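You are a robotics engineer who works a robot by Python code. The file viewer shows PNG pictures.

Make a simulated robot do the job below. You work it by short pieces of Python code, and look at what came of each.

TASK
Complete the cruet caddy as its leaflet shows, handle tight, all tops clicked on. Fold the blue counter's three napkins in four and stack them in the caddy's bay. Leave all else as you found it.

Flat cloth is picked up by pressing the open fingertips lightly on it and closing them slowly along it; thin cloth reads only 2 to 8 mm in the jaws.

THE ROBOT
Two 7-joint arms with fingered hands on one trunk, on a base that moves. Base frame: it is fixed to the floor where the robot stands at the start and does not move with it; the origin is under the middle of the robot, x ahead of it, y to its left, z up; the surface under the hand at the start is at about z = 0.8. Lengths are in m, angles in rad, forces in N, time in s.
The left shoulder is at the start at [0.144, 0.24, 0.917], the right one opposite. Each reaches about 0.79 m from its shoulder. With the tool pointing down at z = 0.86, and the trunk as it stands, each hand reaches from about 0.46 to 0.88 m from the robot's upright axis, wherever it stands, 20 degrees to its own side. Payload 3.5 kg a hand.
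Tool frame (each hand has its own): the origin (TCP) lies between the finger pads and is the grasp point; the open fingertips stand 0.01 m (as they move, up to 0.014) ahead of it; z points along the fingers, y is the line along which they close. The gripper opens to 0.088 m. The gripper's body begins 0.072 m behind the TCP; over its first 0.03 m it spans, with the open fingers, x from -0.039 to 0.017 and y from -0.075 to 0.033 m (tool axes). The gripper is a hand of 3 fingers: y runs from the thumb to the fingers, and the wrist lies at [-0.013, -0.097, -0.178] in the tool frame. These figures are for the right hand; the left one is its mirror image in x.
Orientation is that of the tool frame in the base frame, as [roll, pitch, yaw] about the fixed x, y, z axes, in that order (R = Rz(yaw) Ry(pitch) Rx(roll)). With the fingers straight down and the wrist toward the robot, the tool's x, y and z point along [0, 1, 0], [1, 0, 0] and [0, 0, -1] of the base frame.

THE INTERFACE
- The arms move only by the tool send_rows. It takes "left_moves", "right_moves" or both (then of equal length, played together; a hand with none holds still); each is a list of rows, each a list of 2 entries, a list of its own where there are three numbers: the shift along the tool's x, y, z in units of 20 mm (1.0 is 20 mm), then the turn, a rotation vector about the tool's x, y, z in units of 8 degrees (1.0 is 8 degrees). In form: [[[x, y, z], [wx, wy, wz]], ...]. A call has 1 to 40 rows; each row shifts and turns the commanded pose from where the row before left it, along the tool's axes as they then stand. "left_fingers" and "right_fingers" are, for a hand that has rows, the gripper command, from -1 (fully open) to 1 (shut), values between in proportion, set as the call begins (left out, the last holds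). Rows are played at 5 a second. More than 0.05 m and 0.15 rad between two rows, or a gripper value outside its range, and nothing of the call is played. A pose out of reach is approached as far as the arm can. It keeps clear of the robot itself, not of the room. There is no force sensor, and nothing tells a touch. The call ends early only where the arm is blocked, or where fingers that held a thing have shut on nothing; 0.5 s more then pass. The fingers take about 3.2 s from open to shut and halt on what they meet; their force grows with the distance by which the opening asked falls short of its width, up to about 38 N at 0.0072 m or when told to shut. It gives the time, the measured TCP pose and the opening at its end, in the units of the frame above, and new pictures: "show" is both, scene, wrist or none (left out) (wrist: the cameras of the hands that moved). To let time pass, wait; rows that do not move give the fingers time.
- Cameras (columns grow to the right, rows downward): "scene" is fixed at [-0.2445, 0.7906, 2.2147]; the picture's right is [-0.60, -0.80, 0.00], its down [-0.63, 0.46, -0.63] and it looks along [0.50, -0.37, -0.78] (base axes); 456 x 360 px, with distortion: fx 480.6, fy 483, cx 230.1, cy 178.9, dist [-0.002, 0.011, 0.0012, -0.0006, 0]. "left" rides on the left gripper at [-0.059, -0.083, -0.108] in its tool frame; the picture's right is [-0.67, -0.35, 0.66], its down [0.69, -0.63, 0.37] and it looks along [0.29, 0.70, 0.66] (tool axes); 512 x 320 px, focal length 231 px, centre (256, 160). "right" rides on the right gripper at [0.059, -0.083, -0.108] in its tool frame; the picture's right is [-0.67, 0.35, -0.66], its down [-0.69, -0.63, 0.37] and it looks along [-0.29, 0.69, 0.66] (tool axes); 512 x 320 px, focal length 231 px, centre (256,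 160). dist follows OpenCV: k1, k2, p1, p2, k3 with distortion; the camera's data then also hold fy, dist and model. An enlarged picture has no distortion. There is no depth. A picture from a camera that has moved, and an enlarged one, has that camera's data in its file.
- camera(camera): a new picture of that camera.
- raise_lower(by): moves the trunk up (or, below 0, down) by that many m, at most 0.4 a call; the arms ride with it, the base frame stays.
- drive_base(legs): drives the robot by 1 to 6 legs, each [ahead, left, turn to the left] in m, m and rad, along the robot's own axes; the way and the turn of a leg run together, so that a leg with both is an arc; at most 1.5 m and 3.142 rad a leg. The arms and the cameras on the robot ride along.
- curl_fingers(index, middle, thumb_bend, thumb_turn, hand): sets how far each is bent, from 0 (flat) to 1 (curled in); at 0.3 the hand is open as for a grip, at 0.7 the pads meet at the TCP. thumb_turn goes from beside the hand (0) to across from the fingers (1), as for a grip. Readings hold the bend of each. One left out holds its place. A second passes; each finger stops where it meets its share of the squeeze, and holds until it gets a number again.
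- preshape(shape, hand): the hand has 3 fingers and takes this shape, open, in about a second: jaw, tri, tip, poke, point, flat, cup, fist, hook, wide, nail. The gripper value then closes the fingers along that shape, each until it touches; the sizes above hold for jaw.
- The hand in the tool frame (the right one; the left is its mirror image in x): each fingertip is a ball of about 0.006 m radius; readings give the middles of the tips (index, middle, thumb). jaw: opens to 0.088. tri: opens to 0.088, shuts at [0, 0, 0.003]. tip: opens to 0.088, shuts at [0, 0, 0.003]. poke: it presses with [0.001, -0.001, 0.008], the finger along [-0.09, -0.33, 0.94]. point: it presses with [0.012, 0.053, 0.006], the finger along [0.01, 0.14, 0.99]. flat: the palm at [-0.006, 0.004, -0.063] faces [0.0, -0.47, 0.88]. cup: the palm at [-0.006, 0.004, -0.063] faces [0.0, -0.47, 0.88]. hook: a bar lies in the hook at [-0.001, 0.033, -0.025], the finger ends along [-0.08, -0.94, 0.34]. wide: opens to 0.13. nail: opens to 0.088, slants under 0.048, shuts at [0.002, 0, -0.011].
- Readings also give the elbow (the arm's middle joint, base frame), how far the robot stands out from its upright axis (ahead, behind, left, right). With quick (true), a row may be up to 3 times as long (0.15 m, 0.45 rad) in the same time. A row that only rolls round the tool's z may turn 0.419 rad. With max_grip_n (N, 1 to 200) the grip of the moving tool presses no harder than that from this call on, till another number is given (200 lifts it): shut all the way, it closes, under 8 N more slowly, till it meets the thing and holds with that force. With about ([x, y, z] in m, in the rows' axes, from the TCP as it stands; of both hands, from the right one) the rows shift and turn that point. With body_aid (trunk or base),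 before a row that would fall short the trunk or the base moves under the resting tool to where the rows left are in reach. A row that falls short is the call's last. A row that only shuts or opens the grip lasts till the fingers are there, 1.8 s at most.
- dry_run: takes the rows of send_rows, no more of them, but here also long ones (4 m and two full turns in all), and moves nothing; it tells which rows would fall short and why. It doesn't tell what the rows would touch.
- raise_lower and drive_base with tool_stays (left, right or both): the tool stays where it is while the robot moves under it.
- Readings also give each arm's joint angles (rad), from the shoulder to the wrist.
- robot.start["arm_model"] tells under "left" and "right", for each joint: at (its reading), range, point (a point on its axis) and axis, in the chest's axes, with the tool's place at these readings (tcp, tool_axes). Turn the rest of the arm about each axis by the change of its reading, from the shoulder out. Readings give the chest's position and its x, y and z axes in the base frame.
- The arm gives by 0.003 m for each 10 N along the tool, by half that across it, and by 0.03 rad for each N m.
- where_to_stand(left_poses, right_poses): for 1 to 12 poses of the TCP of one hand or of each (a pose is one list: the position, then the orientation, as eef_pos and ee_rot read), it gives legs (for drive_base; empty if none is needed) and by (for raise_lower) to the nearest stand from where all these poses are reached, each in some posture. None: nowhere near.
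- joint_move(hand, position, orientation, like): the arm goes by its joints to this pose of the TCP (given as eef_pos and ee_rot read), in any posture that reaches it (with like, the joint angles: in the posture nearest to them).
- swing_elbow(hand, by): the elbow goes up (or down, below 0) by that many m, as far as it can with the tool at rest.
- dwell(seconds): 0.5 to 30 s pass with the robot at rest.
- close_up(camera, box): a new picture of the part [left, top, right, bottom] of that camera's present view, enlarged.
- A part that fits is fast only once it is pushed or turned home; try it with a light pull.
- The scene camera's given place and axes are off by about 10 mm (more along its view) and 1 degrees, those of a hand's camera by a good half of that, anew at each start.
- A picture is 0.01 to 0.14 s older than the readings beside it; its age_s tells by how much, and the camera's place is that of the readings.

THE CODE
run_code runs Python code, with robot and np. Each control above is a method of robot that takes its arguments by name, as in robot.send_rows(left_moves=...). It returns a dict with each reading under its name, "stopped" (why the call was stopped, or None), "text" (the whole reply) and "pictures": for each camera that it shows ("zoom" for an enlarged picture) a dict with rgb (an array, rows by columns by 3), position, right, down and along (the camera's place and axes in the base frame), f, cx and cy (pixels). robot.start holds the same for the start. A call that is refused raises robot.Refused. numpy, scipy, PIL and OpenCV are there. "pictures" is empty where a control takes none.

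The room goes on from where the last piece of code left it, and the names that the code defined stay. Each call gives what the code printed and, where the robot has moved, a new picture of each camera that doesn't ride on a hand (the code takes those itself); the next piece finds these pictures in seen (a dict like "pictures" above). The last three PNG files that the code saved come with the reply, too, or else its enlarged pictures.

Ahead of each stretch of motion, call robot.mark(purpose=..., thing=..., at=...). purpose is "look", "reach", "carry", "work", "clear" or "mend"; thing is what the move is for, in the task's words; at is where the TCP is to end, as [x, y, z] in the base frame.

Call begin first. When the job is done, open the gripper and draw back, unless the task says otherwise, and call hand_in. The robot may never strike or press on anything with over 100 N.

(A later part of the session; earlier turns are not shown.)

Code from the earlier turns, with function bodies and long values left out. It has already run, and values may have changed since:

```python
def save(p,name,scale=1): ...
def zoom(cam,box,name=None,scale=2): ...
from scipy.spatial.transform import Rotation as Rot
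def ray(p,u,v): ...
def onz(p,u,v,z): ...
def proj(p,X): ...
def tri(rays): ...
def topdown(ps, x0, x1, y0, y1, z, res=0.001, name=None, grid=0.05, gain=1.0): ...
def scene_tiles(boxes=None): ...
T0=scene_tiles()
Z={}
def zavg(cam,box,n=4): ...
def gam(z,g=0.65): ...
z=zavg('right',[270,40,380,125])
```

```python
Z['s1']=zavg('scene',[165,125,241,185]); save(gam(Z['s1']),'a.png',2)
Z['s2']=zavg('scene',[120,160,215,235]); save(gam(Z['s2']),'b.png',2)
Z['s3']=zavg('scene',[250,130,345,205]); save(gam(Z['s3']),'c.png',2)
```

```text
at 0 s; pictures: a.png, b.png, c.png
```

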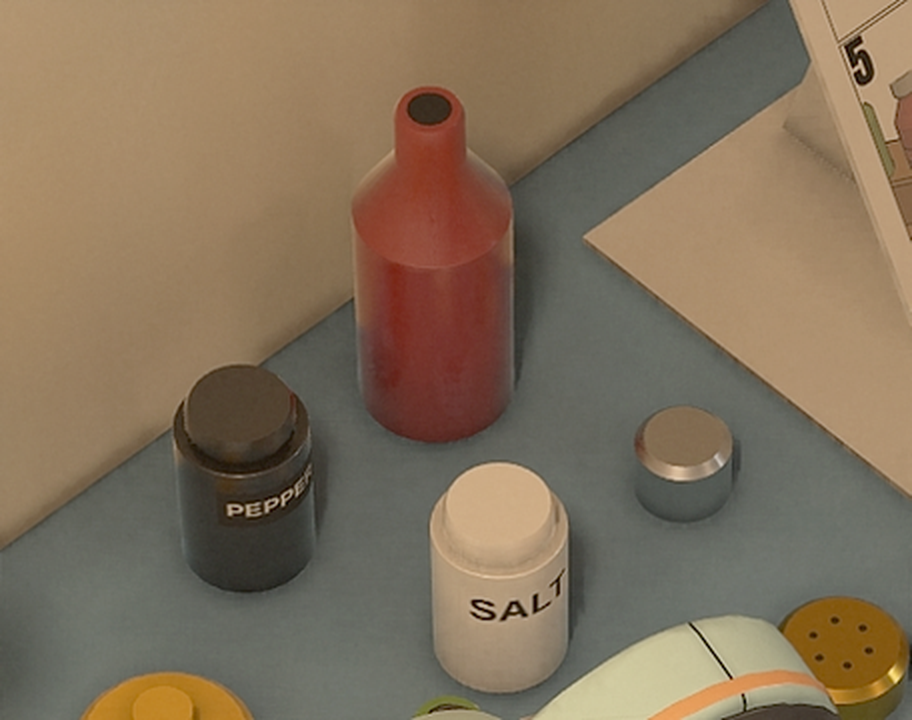

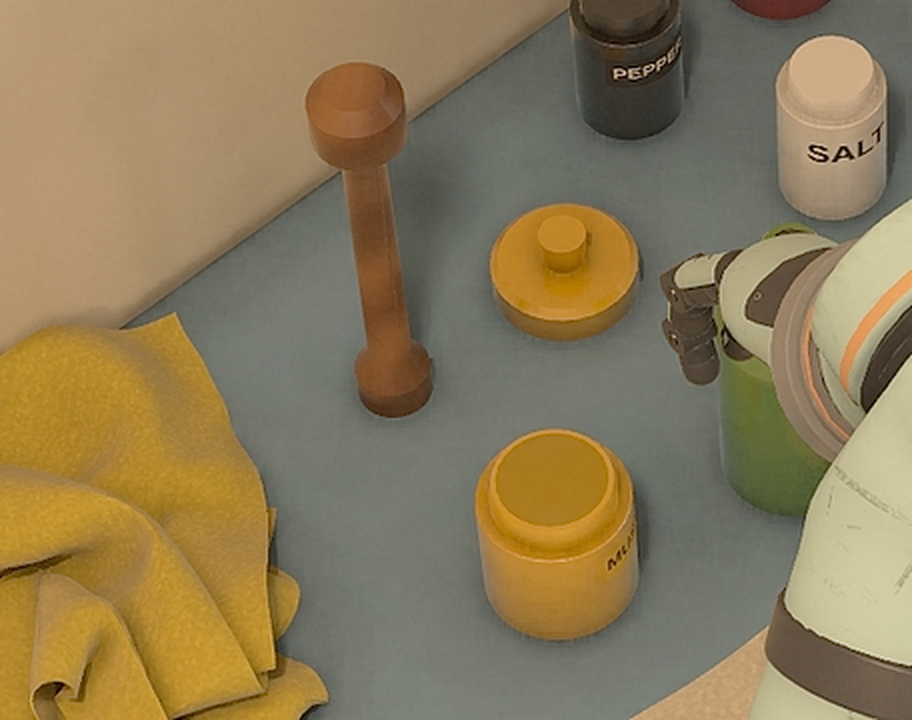

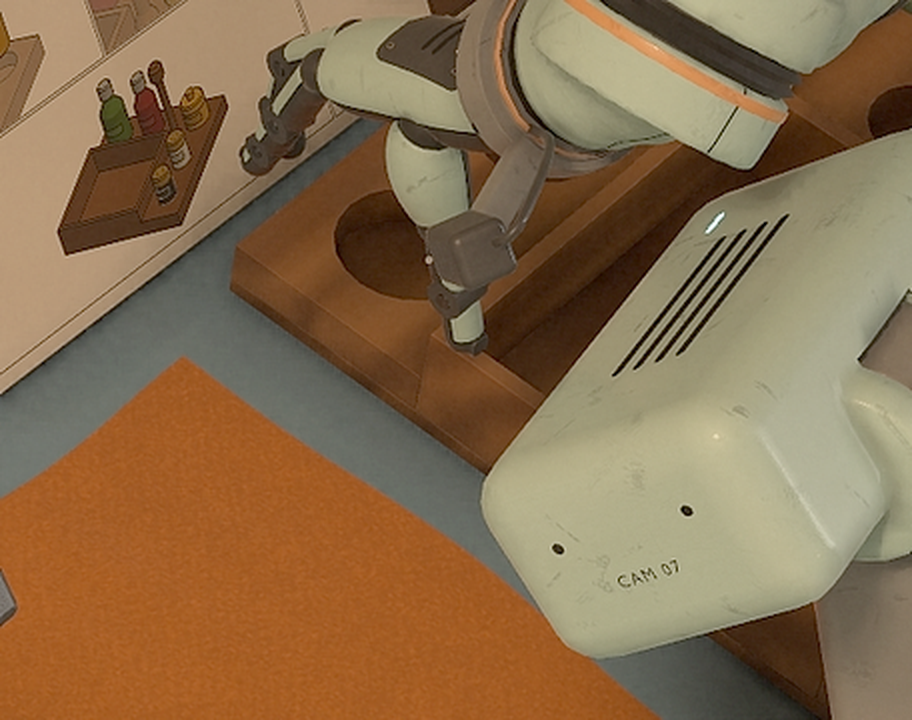

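```python
Z['r4']=zavg('right',[0,0,160,100],2); save(gam(Z['r4']),'a.png',2)
Z['s4']=zavg('scene',[320,120,415,195]); save(gam(Z['s4']),'b.png',2)
Z['r5']=zavg('right',[280,240,408,320],2); save(gam(Z['r5']),'c.png',2)
```

```text
at 0 s; pictures: a.png, b.png, c.png
```

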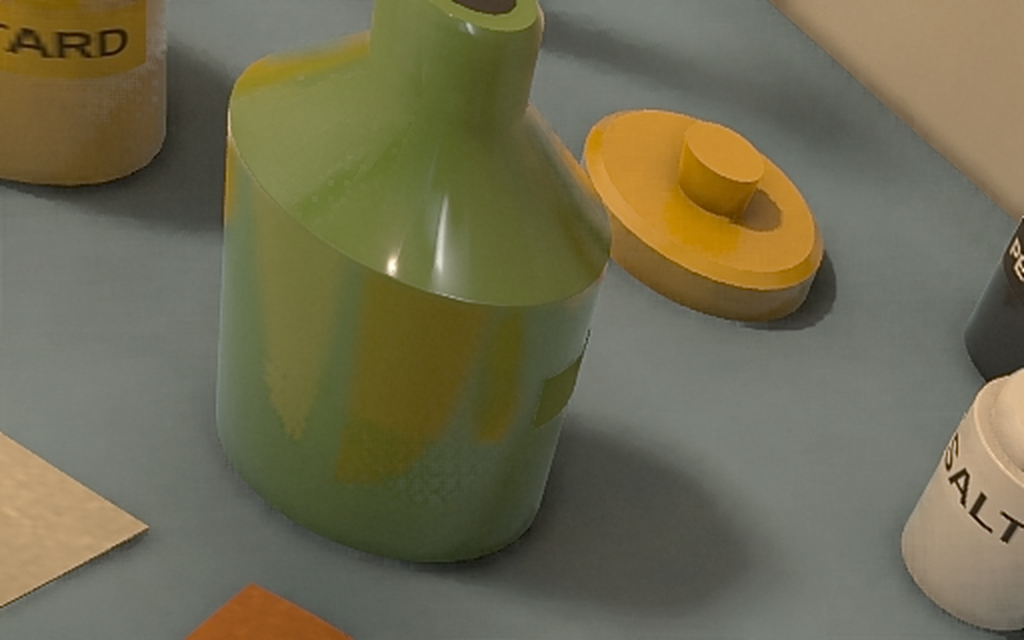

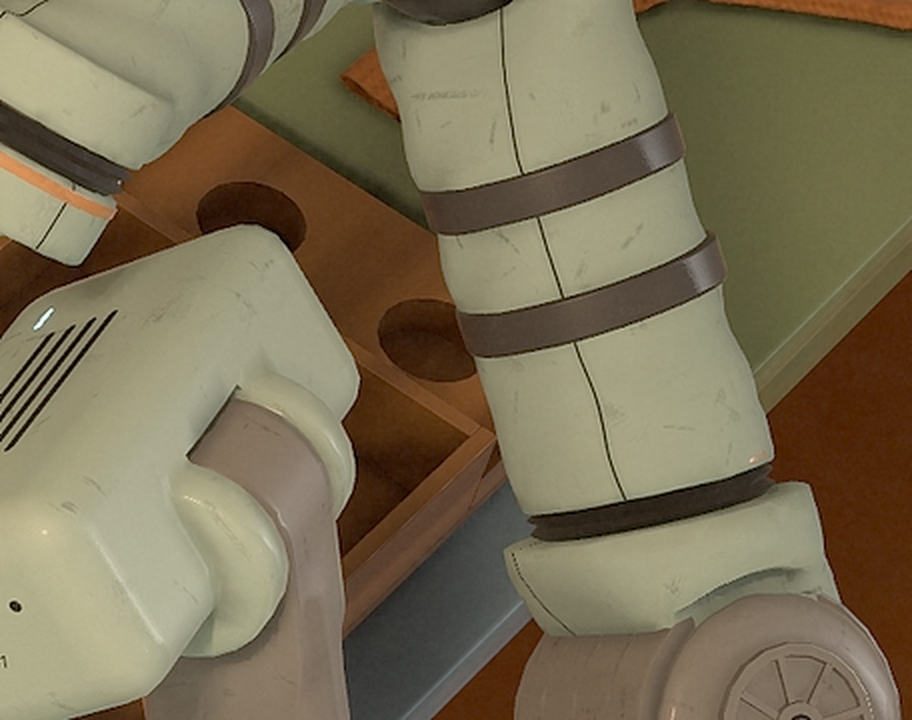

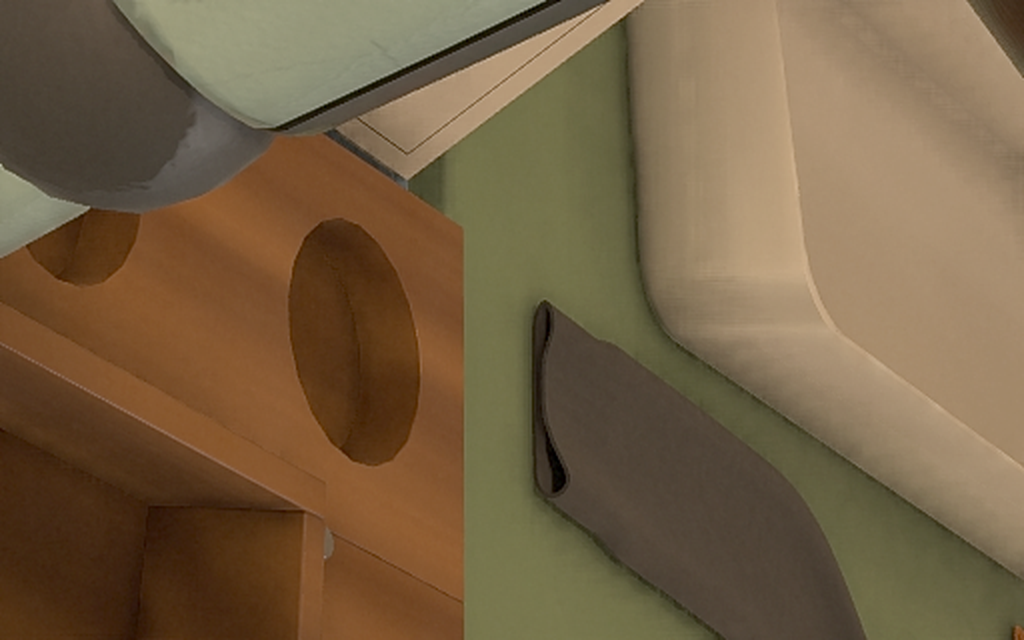

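```python
from scipy.optimize import least_squares
OBS=[]
def meta(p): return {k:v for k,v in p.items() if k!='rgb'}
def ob(cam,p,name,u,v,s=2.0,sig=1.5):
    OBS.append((cam,meta(p),name,u/s,v/s,sig/s))
def obs(cam,p,d,s=2.0,sig=1.5):
    for k,(u,v) in d.items(): ob(cam,p,k,u,v,s,sig)
obs('right',Z['r1'],dict(knob=(213,153),pepper=(604,211),salt=(557,418),red=(971,286)))
obs('right',Z['r2'],dict(gA=(245,206.7),gB=(546,359.8),capR=(752,197),leafBL=(940,165),leafFL=(724,541)))
obs('right',Z['r3'],dict(t_orFR=(247,143),cadBL=(359,154)))
obs('right',Z['r4'],dict(t_beFR=(149,527),t_orFL=(252,584)))
obs('left',Z['l2'],dict(gB=(774,264.5),gA=(630.5,491),capR=(551,155),leafBL=(440,59),salt=(335,289),pepper=(111,318),green=(224,521)))
obs('left',Z['l1'],dict(green=(711,96),knob=(586,164),handle=(171,111),must=(543,458),yel=(316,340),t_beFR=(990,427)))
obs('left',Z['l3'],dict(t_orFL=(812,71)))
obs('scene',Z['s1'],dict(red=(429.5,108),pepper=(239,405),salt=(498,504),capR=(685,436),leafBL=(583,237),gB=(840.5,643)))
obs('scene',Z['s2'],dict(handle=(354,87),knob=(562,235),must=(554,479),yel=(176,313)))
obs('scene',Z['s3'],dict(t_orFR=(184,357),cadBL=(238,245)))
CAL={c:np.zeros(6) for c in ('scene','left','right')}
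def corr(cam,p,c=None):
    c=CAL[cam] if c is None else c
    M=np.stack([p['right'],p['down'],p['along']],1).astype(float)
    U,_,Vt=np.linalg.svd(M); M=U@Vt
    q=dict(p); q['position']=np.array(p['position'])+M@c[:3]
    M2=M@Rot.from_rotvec(c[3:]).as_matrix()
    q['right'],q['down'],q['along']=M2[:,0],M2[:,1],M2[:,2]
    return q
PT={}
ZT=0.8
def BA(verbose=True,extra=None):
    global ZT
    names=sorted({o[2] for o in OBS if sum(1 for q in OBS if q[2]==o[2])>=2})
    use=[o for o in OBS if o[2] in names]
    x0=[]
    for n in names:
        x0.append(tri([ray(corr(o[0],o[1]),o[3],o[4]) for o in use if o[2]==n])[0])
    cams=['scene','left','right']
    x0=np.concatenate([np.concatenate([CAL[c] for c in cams]),[ZT],np.ravel(x0)])
    idx={n:i for i,n in enumerate(names)}
    def f(x):
        P=x[19:].reshape(-1,3); r=[]; cache={}
        for cam,p,n,u,v,s in use:
            k=(cam,tuple(p['position']),tuple(p['along']),p['f'],p['cx'],p['cy'])
            if k not in cache:
                i=cams.index(cam); cache[k]=corr(cam,p,x[6*i:6*i+6])
            q=cache[k]
            d=np.linalg.norm(P[idx[n]]-q['position'])
            ss=np.hypot(s,(0.0004 if cam!='scene' else 0.0003)*q['f']/d)
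            r+=list((proj(q,P[idx[n]])-[u,v])/ss)
        for i,c in enumerate(cams):
            sp,sr=(0.010,0.014) if c=='scene' else (0.004,0.008)
            r+=list(x[6*i:6*i+3]/sp)+list(x[6*i+3:6*i+6]/sr)
        for n in names:
            if n.startswith('t_'): r.append((P[idx[n]][2]-x[18]-0.001)/0.001)
        r.append((x[18]-0.8)/0.02)
        if extra: r+=extra({n:P[idx[n]] for n in names},x[18])
        return np.array(r)
    s=least_squares(f,x0,loss='soft_l1',x_scale=0.01)
    for i,c in enumerate(cams): CAL[c]=s.x[6*i:6*i+6]
    ZT=s.x[18]
    cov=np.linalg.inv(s.jac.T@s.jac); sd=np.sqrt(np.diag(cov))
    for n in names: PT[n]=s.x[19:].reshape(-1,3)[idx[n]]
    if verbose:
        np.set_printoptions(precision=4,suppress=True,linewidth=150)
        for i,c in enumerate(cams): print(c,CAL[c],sd[6*i:6*i+6])
        print('ZT',round(ZT,4),round(sd[18],4))
        r=f(s.x)
        for n in names: print(n,PT[n],(sd[19:].reshape(-1,3)[idx[n]]*1000).round(1),[ (o[0][0],round(float(np.hypot(r[2*j],r[2*j+1])),1)) for j,o in enumerate(use) if o[2]==n])
BA()
```

```text
scene [-0.0049  0.001   0.0048 -0.0094  0.026  -0.016 ] [0.0093 0.0077 0.0112 0.0052 0.0059 0.0072]
left [-0.0022  0.0035 -0.0027 -0.0022 -0.0059 -0.0052] [0.0036 0.0041 0.004  0.0061 0.0066 0.0063]
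right [ 0.0021  0.0011  0.0039 -0.0006  0.0052  0.0066] [0.004  0.0036 0.0045 0.0066 0.0069 0.0072]
ZT 0.7971 0.0061
cadBL [ 0.6059 -0.1073  0.8215] [ 8.2  7.6 10.2] [('r', 0.1), ('s', 0.1)]
capR [0.6989 0.0761 0.8218] [6.2 4.9 6.1] [('r', 0.2), ('l', 0.4), ('s', 0.5)]
gA [0.584  0.154  0.8139] [5.4 4.5 6. ] [('r', 0.2), ('l', 0.3)]
gB [0.6093 0.0822 0.8138] [5.6 4.7 6. ] [('r', 0.1), ('l', 0.5), ('s', 0.5)]
green [0.326  0.2991 1.1921] [575.  106.6  16.4] [('l', 0.0), ('l', 0.0)]
handle [0.6937 0.3508 0.9752] [5.9 4.5 5.1] [('l', 0.3), ('s', 0.3)]
knob [0.6998 0.2714 0.8263] [6.2 4.7 6. ] [('r', 0.3), ('l', 0.8), ('s', 0.7)]
leafBL [0.805  0.0396 0.7972] [7.2 5.4 6.7] [('r', 0.1), ('l', 0.2), ('s', 0.1)]
must [0.5857 0.3464 0.8622] [5.6 4.5 5.8] [('l', 0.5), ('s', 0.5)]
pepper [0.7589 0.2022 0.8644] [6.4 4.7 5.8] [('r', 1.1), ('l', 1.1), ('s', 1.0)]
red [0.7796 0.116  0.9266] [6.4 4.8 5.5] [('r', 0.1), ('s', 0.0)]
salt [0.6808 0.1604 0.8654] [5.9 4.5 5.6] [('r', 0.2), ('l', 0.1), ('s', 0.3)]
t_beFR [0.5336 0.2507 0.7983] [5.3 4.5 6.1] [('r', 0.1), ('l', 0.2)]
t_orFL [0.5379 0.2331 0.7981] [5.3 4.4 6.2] [('r', 0.4), ('l', 0.9)]
t_orFR [ 0.5874 -0.067   0.7979] [6.  5.8 6.2] [('r', 0.6), ('s', 0.6)]
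yel [0.7715 0.3999 0.7983] [6.8 5.1 6.6] [('l', 0.1), ('s', 0.1)]
at 0 s; pictures: none, as the robot has not moved
```

```python
def C(cam,p): return corr(cam,p)
def rad(cam,p,name,pts,s=2):
    # silhouette points -> distance of the ray from vertical axis through PT[name], and height of closest approach
    q=C(cam,p); c=PT[name] if isinstance(name,str) else np.array(name); out=[]
    for u,v in pts:
        o,d=ray(q,u/s,v/s); dh=d[:2]; t=((c[:2]-o[:2])@dh)/(dh@dh); X=o+t*d
        out.append((round(np.linalg.norm(X[:2]-c[:2])*1000,1),round((X[2]-ZT)*1000,1)))
    print(name,out)
rad('scene',Z['s1'],'red',[(352,215),(513,215),(395,140),(466,140),(359,370),(513,370)])
rad('scene',Z['s1'],'salt',[(430,535),(569,530),(446,510),(551,505),(434,645)])
rad('scene',Z['s1'],'pepper',[(174,430),(312,425),(185,410),(293,405)])
rad('scene',Z['s1'],'capR',[(635,452),(734,448),(636,485)])
rad('scene',Z['s2'],'handle',[(305,105),(407,100),(310,135),(406,130),(345,190),(390,185),(363,330),(407,325),(355,370),(431,367),(358,388),(432,385)])
rad('scene',Z['s2'],'knob',[(490,270),(639,265),(538,238),(586,236)])
rad('scene',Z['s2'],'must',[(475,505),(636,500),(488,485),(620,480),(484,580),(638,575)])
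rad('right',Z['r2'],'gA',[(126,215),(339,245)])
rad('right',Z['r2'],'gB',[(441,365),(620,395)])
# green: mouth from left, at similar height as red
for z in (0.92,0.93,0.94): print(z,onz(C('left',Z['l1']),711/2,96/2,z))
# caddy features on deck
zd=0.822
def P(cam,p,u,v,z,s=2): return onz(C(cam,p),u/s,v/s,z)
def circ(pts):
    A=np.c_[2*pts[:,:2],np.ones(len(pts))]; b=(pts[:,:2]**2).sum(1); c=np.linalg.lstsq(A,b,rcond=None)[0]
    return c[:2].round(4),round(np.sqrt(c[2]+c[0]**2+c[1]**2),4)
print('must hole',circ(np.array([P('right',Z['r5'],u,v,zd) for u,v in [(340,218),(300,250),(288,310),(305,400),(345,455),(385,463),(417,410),(417,340),(390,260)]])))
print('green hole',circ(np.array([P('scene',Z['s3'],u,v,zd) for u,v in [(335,240),(345,210),(375,194),(350,275),(385,295),(420,300)]])))
print('salt hole',circ(np.array([P('scene',Z['s4'],u,v,zd) for u,v in [(196,218),(212,190),(240,181),(280,192),(305,222),(300,246)]])))
print('pep hole',circ(np.array([P('scene',Z['s4'],u,v,zd) for u,v in [(378,338),(395,307),(425,298),(400,370),(440,382),(470,377)]])))
print('cadBR',P('right',Z['r5'],463,228,zd))
print('stud',[P('right',Z['r5'],326,530,z) for z in (0.83,0.84)])
topdown([C('scene',p) for p in T0],0.15,0.9,-0.5,0.7,ZT,0.001,'a.png',gain=1.4)
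```

```text
red [(np.float64(25.0), np.float64(82.6)), (np.float64(25.2), np.float64(81.1)), (np.float64(10.8), np.float64(115.7)), (np.float64(11.0), np.float64(115.1)), (np.float64(24.8), np.float64(9.1)), (np.float64(24.8), np.float64(7.4))]
salt [(np.float64(20.8), np.float64(54.1)), (np.float64(21.5), np.float64(55.8)), (np.float64(15.8), np.float64(65.8)), (np.float64(16.0), np.float64(67.6)), (np.float64(20.5), np.float64(0.1))]
pepper [(np.float64(20.6), np.float64(58.6)), (np.float64(21.7), np.float64(57.0)), (np.float64(16.8), np.float64(67.5)), (np.float64(16.2), np.float64(66.7))]
capR [(np.float64(15.7), np.float64(16.9)), (np.float64(15.6), np.float64(20.2)), (np.float64(15.2), np.float64(0.6))]
handle [(np.float64(17.3), np.float64(172.7)), (np.float64(17.5), np.float64(168.1)), (np.float64(17.2), np.float64(156.2)), (np.float64(15.8), np.float64(151.8)), (np.float64(8.0), np.float64(122.9)), (np.float64(7.8), np.float64(122.3)), (np.float64(8.9), np.float64(39.9)), (np.float64(7.2), np.float64(39.1)), (np.float64(14.0), np.float64(16.2)), (np.float64(13.9), np.float64(11.3)), (np.float64(13.9), np.float64(4.8)), (np.float64(13.4), np.float64(-0.0))]
knob [(np.float64(28.0), np.float64(12.0)), (np.float64(28.4), np.float64(6.9)), (np.float64(8.8), np.float64(28.3)), (np.float64(9.2), np.float64(26.9))]
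must [(np.float64(28.5), np.float64(54.9)), (np.float64(28.2), np.float64(47.6)), (np.float64(23.2), np.float64(65.9)), (np.float64(23.1), np.float64(60.6)), (np.float64(28.5), np.float64(6.8)), (np.float64(27.0), np.float64(-0.6))]
gA [(np.float64(20.9), np.float64(-5.4)), (np.float64(21.0), np.float64(21.6))]
gB [(np.float64(19.1), np.float64(-13.8)), (np.float64(19.6), np.float64(27.4))]
0.92 [0.5896 0.2463 0.92  ]
0.93 [0.5799 0.2482 0.93  ]
0.94 [0.5702 0.2501 0.94  ]
must hole (array([ 0.5982, -0.3687]), np.float64(0.0301))
green hole (array([ 0.5665, -0.1627]), np.float64(0.0292))
salt hole (array([ 0.492 , -0.3806]), np.float64(0.0225))
pep hole (array([ 0.4025, -0.3944]), np.float64(0.0224))
cadBR [ 0.6542 -0.4113  0.822 ]
stud [array([ 0.5439, -0.3569,  0.83  ]), array([ 0.5384, -0.3441,  0.84  ])]
at 0 s; pictures: a.png
```

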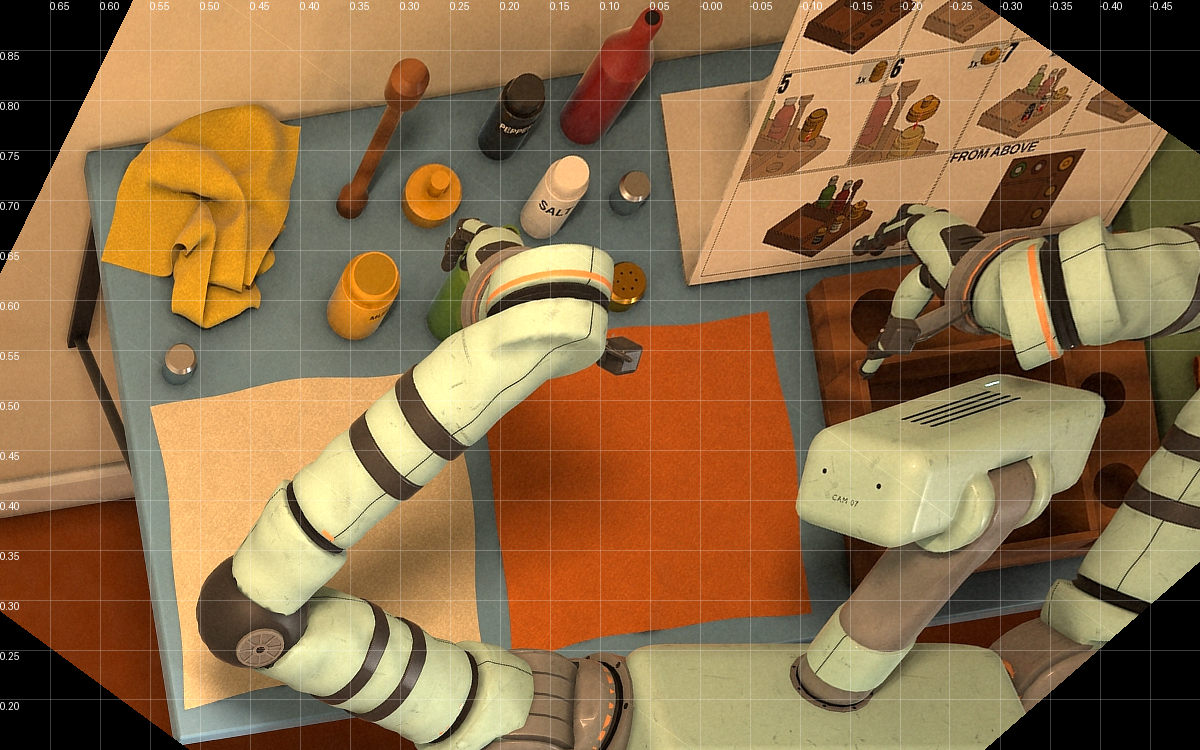

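```python
z=zavg('scene',[230,170,456,360],2); save(gam(z,0.5),'a.png',2.2)
S0=C('scene',z)
topdown([gam(S0,0.5)],-0.5,0.5,-0.8,0.5,0.25,0.0015,'b.png',grid=0.1)
z2=zavg('scene',[60,200,260,360],2); save(gam(z2,0.5),'c.png',2.2)
print(robot.dry_run(left_moves=[[[0,0,5],[0,0,0]],[[-20,10,0],[0,0,0]]])['text'])
```

```text
left hand would fall short: row 2 (row 2: the arm would meet the other arm; short by 0.093 m and 0.0 rad; the last pose is in reach with the trunk moved by 0.05 m; with body_aid the robot looks for a place from which the rows are in reach)
left fingertips at the last pose, as now bent (base frame): [[0.661, -0.051, 0.983], [0.662, -0.037, 0.982], [0.562, -0.047, 0.983]]
at 0 s; pictures: scene, a.png, b.png, c.png
```

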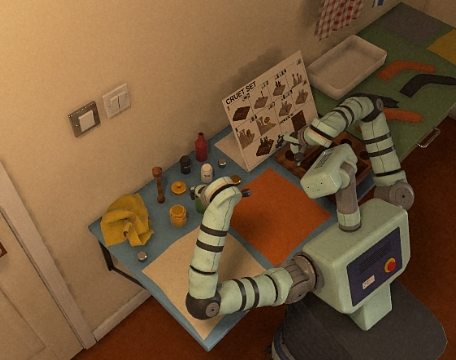

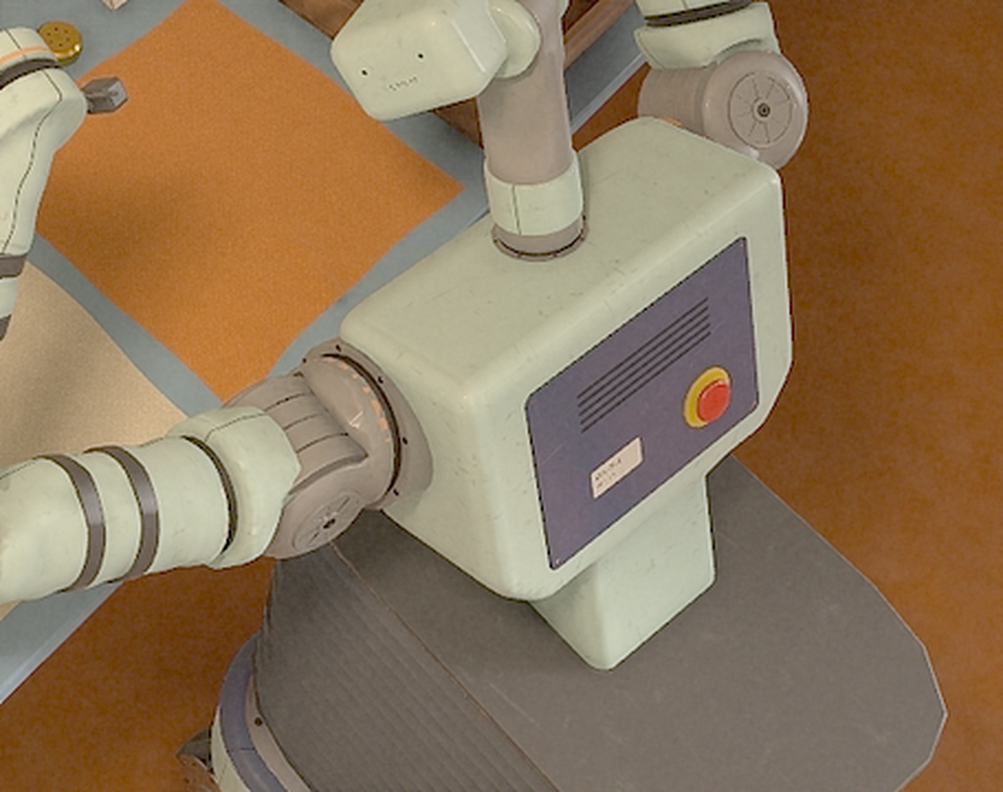

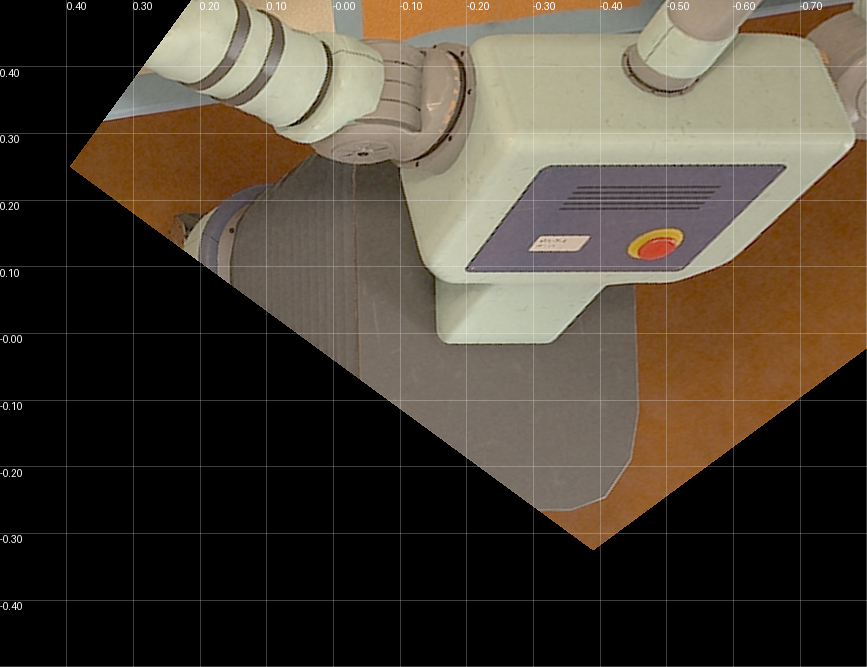

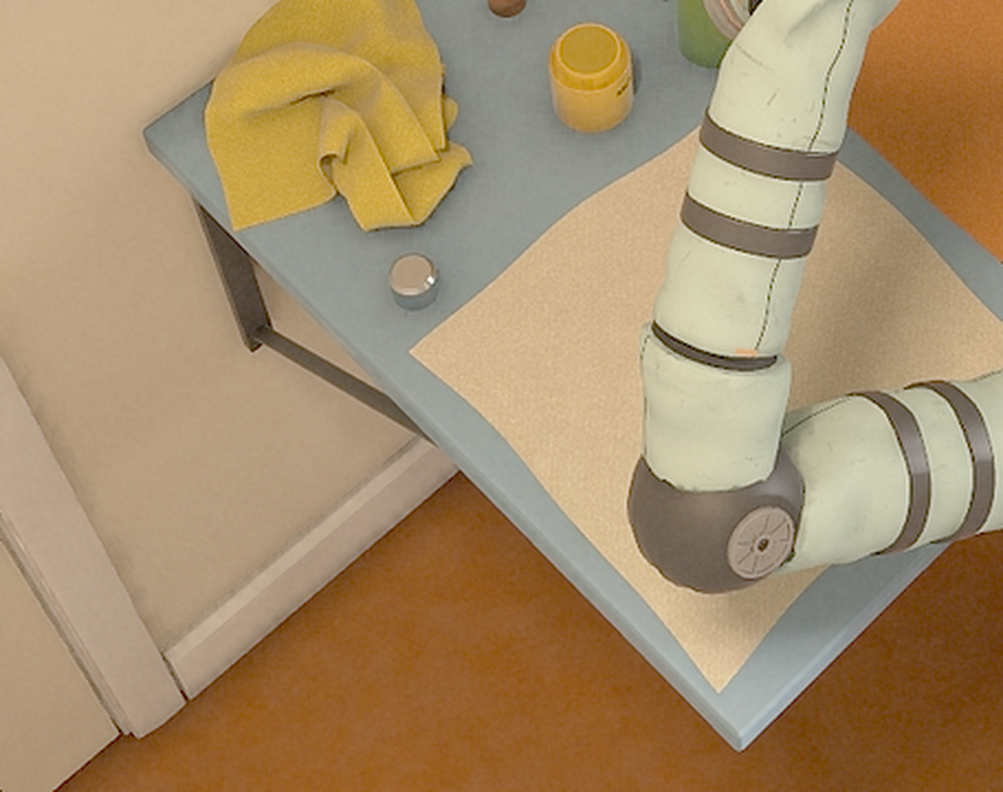

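```python
d=robot.dry_run(left_moves=[[[0,0,0],[0,0,0]]]); print(d)
ST=robot.start
AM=robot.start['arm_model']
def fk(hand,q):
    m=AM[hand]; R=np.eye(3); t=np.zeros(3); pts=[]; axs=[]
    for i in range(7):
        a=np.array(m['axis'][i]); a=a/np.linalg.norm(a); p=np.array(m['point'][i])
        pts.append(R@p+t); axs.append(R@a)
        Ri=Rot.from_rotvec(a*(q[i]-m['at'][i])).as_matrix()
        t=t+R@(p-Ri@p); R=R@Ri
    A=np.array(m['tool_axes']).T; U,_,Vt=np.linalg.svd(A)
    return R@np.array(m['tcp'])+t,R@(U@Vt),np.array(pts),np.array(axs)
def chest(st,dx=0,dy=0,dth=0):
    A=np.array(st['chest axes']).T; U,_,Vt=np.linalg.svd(A); A=U@Vt
    b=np.array(list(st['robot x, y, heading'][:2])+[0]); Rz=Rot.from_euler('z',dth).as_matrix()
    return Rz@(np.array(st['chest position'])-b)+b+[dx,dy,0],Rz@A
def ik(hand,p,R,q0,ch,it=60):
    pc=ch[1].T@(np.array(p)-ch[0]); Rc=ch[1].T@R; q=np.array(q0,float); rg=np.array(AM[hand]['range'])
    for k in range(it):
        x,Rx,pts,axs=fk(hand,q)
        e=np.r_[pc-x,0.3*Rot.from_matrix(Rc@Rx.T).as_rotvec()]
        if np.linalg.norm(e)<2e-4: break
        J=np.r_[np.cross(axs,x-pts).T,0.3*axs.T]
        W=np.ones(7)
        for _ in range(3):
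            Jw=J*W; dq=W*(Jw.T@np.linalg.solve(Jw@Jw.T+1e-4*np.eye(6),e))
            bad=((q+dq<rg[:,0]+0.02)|(q+dq>rg[:,1]-0.02))&(W>0.5)
            if not bad.any(): break
            W[bad]=0.02
        dq*=min(1,0.3/np.abs(dq).max()); q=np.clip(q+dq,rg[:,0]+0.02,rg[:,1]-0.02)
    return q,np.linalg.norm(e),ch[0]+ch[1]@pts[3]
def RT(psi,tx=0,ty=0):
    # fingers down, tool y at heading psi (deg); tx, ty: tilts about tool x, y (deg)
    R0=np.array([[0,1,0],[1,0,0],[0,0,-1.]])
    return Rot.from_euler('z',psi,degrees=True).as_matrix()@R0@Rot.from_euler('y',ty,degrees=True).as_matrix()@Rot.from_euler('x',tx,degrees=True).as_matrix()
def pose(st,h): return np.array(st[h+'_eef_pos']),Rot.from_euler('xyz',st[h+'_ee_rot']).as_matrix()
def follow(hand,poses,q,ch,start,verbose=True):
    p0,R0=start; out=[]
    for lab,p,R in poses:
        p=np.array(p,float); rv=Rot.from_matrix(R0.T@R).as_rotvec(); n=int(max(np.linalg.norm(p-p0)/0.04,np.linalg.norm(rv)/0.12))+1; worst=0; ez=9
        for s in np.arange(1,n+1)/n:
            q,e,el=ik(hand,p0+(p-p0)*s,R0@Rot.from_rotvec(rv*s).as_matrix(),q,ch); worst=max(worst,e); ez=min(ez,el[2])
        if verbose: print('%-10s err %.3f worst %.3f'%(lab,e,worst),'q',q.round(2),'elbow',el.round(2))
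        p0,R0=p,R
    return q
ch=chest(ST,0.03,-0.21)
p0,R0=pose(ST,'left'); p0=p0+[0.03,-0.21,0]
seq=[('handle',(0.694,0.351,0.965),RT(25)),('studup',(0.535,-0.345,1.04),RT(-10)),('stud',(0.535,-0.345,0.985),RT(30)),('t1',(0.535,-0.345,0.985),RT(-50)),('t2',(0.535,-0.345,0.985),RT(-130)),('t1',(0.535,-0.345,0.985),RT(-50)),
('green',(0.58,0.248,0.915),RT(10)),('ghole',(0.567,-0.163,0.93),RT(-20)),('red',(0.78,0.116,0.915),RT(5)),('rhole',(0.58,-0.255,0.93),RT(-30)),('capL',(0.53,0.52,0.81),RT(40)),('must',(0.586,0.346,0.85),RT(10)),('mup',(0.598,-0.369,1.0),RT(-85)),('mhole',(0.598,-0.369,0.86),RT(-88)),('pep',(0.759,0.202,0.85),RT(10)),('shole',(0.492,-0.381,0.86),RT(-30)),('phole',(0.40,-0.394,0.86),RT(-40))]
q=follow('left',seq,ST['left_joint angles'],ch,(p0,R0))
```

```text
{'stopped': None, 'text': 'every row is in reach\nleft fingertips at the last pose, as now bent (base frame): [[0.46, 0.348, 1.082], [0.461, 0.362, 1.081], [0.361, 0.353, 1.083]]', 'every row is in reach': '', 'left fingertips at the last pose, as now bent (base frame)': [[0.46, 0.348, 1.082], [0.461, 0.362, 1.081], [0.361, 0.353, 1.083]], 'pictures': {}}
handle     err 0.000 worst 0.000 q [-0.49  2.41  0.79  0.69  2.46 -1.33  0.55] elbow [0.34 0.22 1.07]
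studup     err 0.199 worst 0.199 q [-0.18  2.55  1.45  1.93  2.16 -1.26  1.69] elbow [0.31 0.18 1.14]
stud       err 0.247 worst 0.247 q [-0.31  2.55  1.55  2.01  2.27 -1.71  2.56] elbow [0.33 0.18 1.12]
t1         err 0.176 worst 0.237 q [-0.7   2.55  1.86  1.94  1.96 -1.13  1.07] elbow [0.35 0.18 1.1 ]
t2         err 0.220 worst 0.220 q [-0.81  2.55  1.86  1.73  2.84 -1.28 -0.65] elbow [0.36 0.18 1.09]
t1         err 0.176 worst 0.209 q [-0.46  2.55  1.56  1.94  1.99 -0.95  1.02] elbow [0.37 0.19 1.07]
green      err 0.000 worst 0.143 q [-0.78  1.84  1.54  1.74  1.99 -1.49  0.97] elbow [0.21 0.31 1.02]
ghole      err 0.034 worst 0.034 q [-0.51  2.55  1.5   1.95  2.01 -1.32  1.42] elbow [0.36 0.18 1.1 ]
red        err 0.034 worst 0.034 q [-0.83  2.55  1.47  1.    2.01 -1.28  0.83] elbow [0.39 0.2  1.02]
rhole      err 0.107 worst 0.107 q [-0.51  2.55  1.48  1.95  1.93 -1.08  1.26] elbow [0.36 0.18 1.09]
capL       err 0.000 worst 0.076 q [-0.55  1.76  0.87  1.12  1.91 -1.1   0.64] elbow [0.2  0.32 0.99]
must       err 0.000 worst 0.000 q [-0.49  1.78  1.03  1.52  1.98 -1.23  0.57] elbow [0.2  0.32 0.99]
mup        err 0.213 worst 0.213 q [-0.53  2.55  1.54  1.74  2.56 -0.85 -0.08] elbow [0.36 0.18 1.09]
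mhole      err 0.212 worst 0.212 q [-0.79  2.55  1.54  1.88  2.28 -0.68 -0.14] elbow [0.38 0.19 1.05]
pep        err 0.000 worst 0.181 q [-1.06  2.47  1.58  1.01  1.91 -1.2   0.75] elbow [0.38 0.22 1.01]
shole      err 0.204 worst 0.204 q [-0.57  2.55  1.53  2.23  1.63 -1.    1.68] elbow [0.36 0.18 1.09]
phole      err 0.202 worst 0.204 q [-0.31  2.55  1.44  2.38  1.7  -0.81  1.64] elbow [0.33 0.18 1.12]
at 0 s; pictures: scene
```

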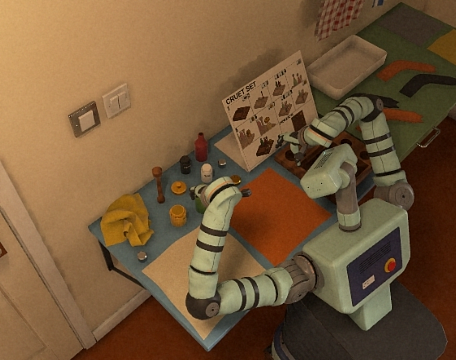

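```python
rng=np.random.default_rng(0)
def sols(hand,p,R,ch,n=60):
    rg=np.array(AM[hand]['range']); out=[]
    for i in range(n):
        q,e,el=ik(hand,p,R,rng.uniform(rg[:,0],rg[:,1]),ch,80)
        if e<1e-3: out.append((q,el))
    return out
for lab,p,R in [('stud',(0.535,-0.345,0.985),RT(-30)),('handle',(0.694,0.351,0.965),RT(25))]:
    print(lab)
    for q,el in sorted(sols('left',p,R,ch,70),key=lambda s:-s[1][2])[:22]: print(q.round(2),el.round(2))
```

```text
stud
[ 2.95  0.58 -1.81  1.56  2.3  -1.16  1.33] [ 0.37 -0.01  1.19]
[ 2.89  0.6  -1.73  1.56 -1.57  1.24 -2.44] [ 0.39 -0.01  1.18]
[ 2.86  0.6  -1.7   1.56 -1.61  1.27 -2.45] [ 0.39 -0.01  1.17]
[ 2.79  0.6  -1.6   1.56  2.19 -1.35  1.45] [ 0.4  -0.    1.16]
[ 2.79  0.6  -1.6   1.56  2.19 -1.36  1.46] [ 0.4  -0.    1.16]
[ 2.63  0.59 -1.38  1.56 -1.96  1.57 -2.51] [ 0.43 -0.    1.13]
[ 2.58  0.58 -1.31  1.55 -2.04  1.64 -2.53] [ 0.44 -0.    1.12]
[ 2.51  0.56 -1.21  1.55  2.05 -1.75  1.64] [ 0.45 -0.01  1.1 ]
[ 2.39  0.49 -1.03  1.55 -2.4   1.95 -2.7 ] [ 0.47 -0.02  1.06]
[ 2.22  0.34 -0.75  1.54  1.99 -2.32  1.86] [ 0.48 -0.04  1.01]
[ 2.2   0.32 -0.72  1.54  1.99 -2.37  1.88] [ 0.48 -0.05  1.  ]
[ 2.19  0.32 -0.72  1.54  1.99 -2.38  1.88] [ 0.48 -0.05  1.  ]
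[ 2.18  0.3  -0.7   1.54  1.99 -2.41  1.89] [ 0.48 -0.05  1.  ]
[ 2.17  0.29 -0.68  1.54  1.99 -2.44  1.91] [ 0.48 -0.05  0.99]
[ 2.1   0.17 -0.52  1.53  2.83  2.73  2.84] [ 0.48 -0.08  0.96]
[ 2.09  0.17 -0.52  1.53  2.83  2.73  2.83] [ 0.48 -0.08  0.96]
[ 2.09  0.15 -0.51  1.53  2.06 -2.78  2.08] [ 0.48 -0.08  0.96]
[ 2.08  0.15 -0.5   1.53  2.07 -2.8   2.09] [ 0.48 -0.08  0.96]
handle
[ 2.74  0.79  2.3   0.97 -1.97 -1.1  -0.28] [0.41 0.11 1.14]
[ 2.71  0.77  2.24  0.97 -1.87 -1.14 -0.3 ] [0.42 0.1  1.13]
[2.68 0.75 2.19 0.98 0.71 1.17 2.19] [0.42 0.1  1.13]
[-0.35  2.55  0.23  0.7  -0.88  1.19  2.87] [0.35 0.2  1.09]
[-0.37  2.51  0.37  0.7   2.78 -1.22  0.43] [0.34 0.21 1.09]
[-0.4   2.48  0.48  0.7   2.68 -1.25  0.47] [0.34 0.21 1.08]
[-0.4   2.48  0.48  0.7   2.68 -1.25  0.47] [0.34 0.21 1.08]
[-0.41  2.46  0.55  0.69  2.63 -1.27  0.49] [0.34 0.22 1.08]
[ 2.69  1.54 -2.21  0.98  2.19 -1.34  0.69] [0.33 0.25 1.08]
[-0.43  2.45  0.59  0.69  2.6  -1.28  0.5 ] [0.34 0.22 1.08]
[-0.43  2.44  0.62  0.69  2.58 -1.29  0.51] [0.34 0.22 1.08]
[-0.46  2.43  0.68  0.69  2.53 -1.3   0.52] [0.34 0.22 1.07]
[-0.58  2.38  1.01  0.69  2.33 -1.39  0.59] [0.34 0.23 1.06]
[-0.62  2.37  1.11  0.68  2.27 -1.42  0.61] [0.34 0.23 1.06]
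[ 2.27  0.63  1.52  0.98 -0.75 -1.73 -0.16] [0.47 0.09 1.04]
[-0.88  2.36  1.67  0.68  1.98 -1.56  0.68] [0.35 0.24 1.04]
[ 2.27  0.63  1.51  0.98 -0.74 -1.74 -0.16] [0.47 0.09 1.04]
[-0.99  2.37  1.91  0.68 -2.24  1.62  2.87] [0.35 0.24 1.03]
[2.23 0.63 1.45 0.98 1.38 1.79 1.91] [0.48 0.09 1.03]
[ 2.21  0.64  1.42  0.98 -0.59 -1.82 -0.1 ] [0.48 0.09 1.02]
[ 1.97  1.55 -1.01  0.98  1.86 -1.71  0.83] [0.35 0.27 1.02]
[ 2.08  0.67  1.2   0.98 -0.25 -2.    0.07] [0.48 0.11 0.99]
at 0 s; pictures: none, as the robot has not moved
```

```python
def cmdpose(h):
    key=h+' fingertips at the last pose, as now bent (base frame)'
    def tips(v): return np.mean(robot.dry_run(**{h+'_moves':[[list(v),[0,0,0]]]})[key],0)
    a,b,c,d=tips((50,0,0)),tips((-50,0,0)),tips((0,50,0)),tips((0,-50,0))
    x=(a-b)/2;y=(c-d)/2; U,_,Vt=np.linalg.svd(np.stack([x,y,np.cross(x,y)],1)); R=U@Vt
    return (a+b+c+d)/4-R@np.mean(ST[h+'_fingertips'],0),R
CMD={h:cmdpose(h) for h in ('left','right')}
def dpose(h):
    p,R=pose(ST,h); pc,Rc=CMD[h]
    return ((p-pc)*1000).round(1),np.degrees(Rot.from_matrix(R@Rc.T).as_rotvec()).round(2)
for h in CMD: print(h,CMD[h][0],dpose(h))
def path(start,wps,v=0.042,w=0.13,acc=0.4,vend=None):
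    # wps: (p,R[,blend radius[,speed]]) ; returns list of poses, one per row
    P=[np.array(start[0],float)]+[np.array(x[0],float) for x in wps]
    Rs=[start[1]]
    for x in wps: Rs.append(Rs[-1] if x[1] is None else x[1])
    bl=[0]+[(x[2] if len(x)>2 else 0.04) for x in wps]; sp=[v]+[(x[3] if len(x)>3 else v) for x in wps]
    def lerp(A,B,s): return (A[0]+(B[0]-A[0])*s,A[1]@Rot.from_rotvec(Rot.from_matrix(A[1].T@B[1]).as_rotvec()*s).as_matrix())
    def dist(A,B): return max(np.linalg.norm(A[0]-B[0]),np.linalg.norm(Rot.from_matrix(A[1].T@B[1]).as_rotvec())*v/w,1e-9)
    N=[(P[i],Rs[i]) for i in range(len(P))]; D=[N[0]]; V=[sp[1]]
    cur=N[0]
    for i in range(1,len(N)):
        if i<len(N)-1 and bl[i]>0:
            l0,l1=dist(N[i-1],N[i]),dist(N[i],N[i+1])
            a=lerp(N[i],N[i-1],min(bl[i]/l0,0.5 if i>1 else 0.95)); b=lerp(N[i],N[i+1],min(bl[i]/l1,0.5 if i<len(N)-2 else 0.95))
        else: a=b=N[i]
        n=max(2,int(dist(cur,a)/0.002))
        for s in np.arange(1,n+1)/n: D.append(lerp(cur,a,s)); V.append(sp[i])
        if a is not b:
            for s in np.arange(1,25)/24: D.append(lerp(lerp(a,N[i],s),lerp(N[i],b,s),s)); V.append(sp[i]*(1-s)+sp[i+1]*s)
        cur=b
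    dl=np.array([np.linalg.norm(D[i+1][0]-D[i][0]) for i in range(len(D)-1)])
    da=np.array([np.linalg.norm(Rot.from_matrix(D[i][1].T@D[i+1][1]).as_rotvec()) for i in range(len(D)-1)])
    ds=np.maximum(np.maximum(dl,da*v/w),1e-9); vv=np.array(V,float); A=acc*v
    vv[0]=min(vv[0],0.004); vv[-1]=min(vv[-1],0.003)
    for i in range(1,len(vv)): vv[i]=min(vv[i],np.sqrt(vv[i-1]**2+2*A*ds[i-1]))
    for i in range(len(vv)-2,-1,-1): vv[i]=min(vv[i],np.sqrt(vv[i+1]**2+2*A*0.7*ds[i]))
    t=np.r_[0,np.cumsum(ds/(0.5*(vv[1:]+vv[:-1])))]; n=max(1,int(np.ceil(t[-1]))); out=[]
    for tt in np.arange(1,n+1)*t[-1]/n:
        i=min(np.searchsorted(t,tt,side='right')-1,len(D)-2); out.append(lerp(D[i],D[i+1],min(1,(tt-t[i])/(t[i+1]-t[i]))))
    return out
def torows(start,poses):
    p0,R0=start; rows=[]
    for p,R in poses:
        rows.append([[float(a) for a in R0.T@(p-p0)/0.02],[float(a) for a in Rot.from_matrix(R0.T@R).as_rotvec(degrees=True)/8]]); p0,R0=p,R
    return rows
def report(hs=('left','right')):
    print('t',ST['clock'],'stopped',ST['stopped'])
    for h in hs:
        p,R=pose(ST,h); print(h,p,'psi %.1f'%np.degrees(np.arctan2(R[1,1],R[0,1])),'w',ST[h+'_grip_width'],'meas-cmd',*dpose(h),'q',ST[h+'_joint angles'],'el',ST[h+'_elbow'])
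def play(L=None,Rr=None,lf=None,rf=None,dry=False,quiet=False,**kw):
    global ST
    seqs={h:s for h,s in (('left',L),('right',Rr)) if s is not None}; n=max(len(s) for s in seqs.values())
    for h in seqs: seqs[h]=list(seqs[h])+[seqs[h][-1] if len(seqs[h]) else CMD[h]]*(n-len(seqs[h]))
    if dry:
        k=max(1,int(np.ceil(n/40)))
        a={h+'_moves':torows(CMD[h],s[::-1][::k][::-1]) for h,s in seqs.items()}
        t=robot.dry_run(**a)['text'].split('\n'); print(n,'rows;',[x for x in t if 'fingertips' not in x]); return 'every row' in t[0]
    for i in range(0,n,40):
        a={h+'_moves':torows(CMD[h],s[i:i+40]) for h,s in seqs.items()}
        if lf is not None and 'left' in seqs: a['left_fingers']=float(lf)
        if rf is not None and 'right' in seqs: a['right_fingers']=float(rf)
        ST=robot.send_rows(**a,**kw)
        for h,s in seqs.items(): CMD[h]=s[i:i+40][-1]
        if ST['stopped']:
            print('STOPPED',ST['text'][:600])
            for h in seqs: CMD[h]=cmdpose(h)
            break
    if not quiet: report(list(seqs))
    return not ST['stopped']
def go(L=None,Rr=None,lf=None,rf=None,dry=False,v=0.042,w=0.13,**kw):
    return play(None if L is None else path(CMD['left'],L,v,w),None if Rr is None else path(CMD['right'],Rr,v,w),lf,rf,dry,**kw)
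def G(w): return float(np.clip(1-w/0.044,-1,1))
def sync():
    for h in CMD: CMD[h]=cmdpose(h)
q=follow('left',seq,[2.69,1.54,-2.21,0.98,2.19,-1.34,0.69],ch,(np.array(seq[0][1]),seq[0][2]))
print('right')
pr,Rr_=pose(ST,'right')
q=follow('right',[('standby',(0.42,-0.54,0.93),RT(40)),('hold',(0.37,-0.40,0.85),RT(50))],ST['right_joint angles'],ch,(pr+[0.03,-0.21,0],Rr_))
```

```text
left [0.4113 0.353  1.084 ] (array([ 1.6,  1.3, -1.7]), array([-0.11,  0.12,  0.07]))
right [0.4423 0.0078 1.0527] (array([ 1.1,  1.1, -1.4]), array([-0.03,  0.09,  0.05]))
handle     err 0.000 worst 0.000 q [ 2.69  1.54 -2.21  0.98  2.19 -1.34  0.69] elbow [0.33 0.25 1.08]
studup     err 0.000 worst 0.000 q [ 2.94  0.49 -1.66  1.33  2.4  -1.64  1.74] elbow [ 0.37 -0.04  1.19]
stud       err 0.000 worst 0.000 q [ 2.94  0.26 -1.76  1.17  2.65 -2.06  2.55] elbow [ 0.36 -0.11  1.16]
t1         err 0.000 worst 0.000 q [ 2.41  0.59 -1.11  1.55  2.06 -1.62  1.2 ] elbow [0.47 0.01 1.07]
t2         err 0.000 worst 0.000 q [ 2.28  0.28 -0.78  0.87  2.8  -2.2  -0.16] elbow [ 0.47 -0.07  1.02]
t1         err 0.000 worst 0.000 q [ 2.43  0.6  -1.14  1.55  2.07 -1.59  1.19] elbow [0.46 0.01 1.08]
green      err 0.000 worst 0.000 q [ 2.01  2.04 -1.28  1.87  2.02 -1.44  0.95] elbow [0.21 0.31 1.02]
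ghole      err 0.000 worst 0.000 q [ 2.29  1.1  -1.21  2.03  1.99 -1.72  1.68] elbow [0.44 0.16 1.06]
red        err 0.000 worst 0.000 q [ 2.02  1.23 -1.15  1.17  1.82 -1.56  0.97] elbow [0.42 0.21 1.  ]
rhole      err 0.000 worst 0.000 q [ 2.29  0.82 -1.19  1.79  1.93 -1.66  1.53] elbow [0.47 0.08 1.05]
capL       err 0.000 worst 0.000 q [ 1.81  2.06 -1.66  1.22  2.02 -0.95  0.56] elbow [0.21 0.31 1.02]
must       err 0.000 worst 0.000 q [ 1.92  2.07 -1.49  1.64  2.03 -1.1   0.51] elbow [0.2  0.31 1.02]
mup        err 0.000 worst 0.000 q [ 2.42  0.39 -1.12  0.9   2.48 -1.61  0.14] elbow [ 0.46 -0.05  1.06]
mhole      err 0.000 worst 0.000 q [ 2.15  0.44 -1.19  1.21  2.22 -1.33  0.06] elbow [ 0.49 -0.01  0.99]
pep        err 0.000 worst 0.000 q [ 2.01  1.44 -1.44  1.27  1.83 -1.24  0.88] elbow [0.38 0.25 1.  ]
shole      err 0.000 worst 0.000 q [ 2.46  0.43 -1.42  1.76  1.79 -1.52  1.9 ] elbow [ 0.46 -0.04  1.07]
phole      err 0.000 worst 0.000 q [ 2.54  0.37 -1.36  1.93  1.8  -1.51  1.99] elbow [ 0.45 -0.06  1.09]
right
standby    err 0.115 worst 0.115 q [ 1.97  2.17 -0.91  2.49 -1.54  1.32 -2.98] elbow [ 0.17 -0.73  1.03]
hold       err 0.060 worst 0.103 q [-0.75  1.94  1.71  2.49 -1.59  1.21 -2.98] elbow [ 0.24 -0.72  1.03]
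at 0 s; pictures: scene
```

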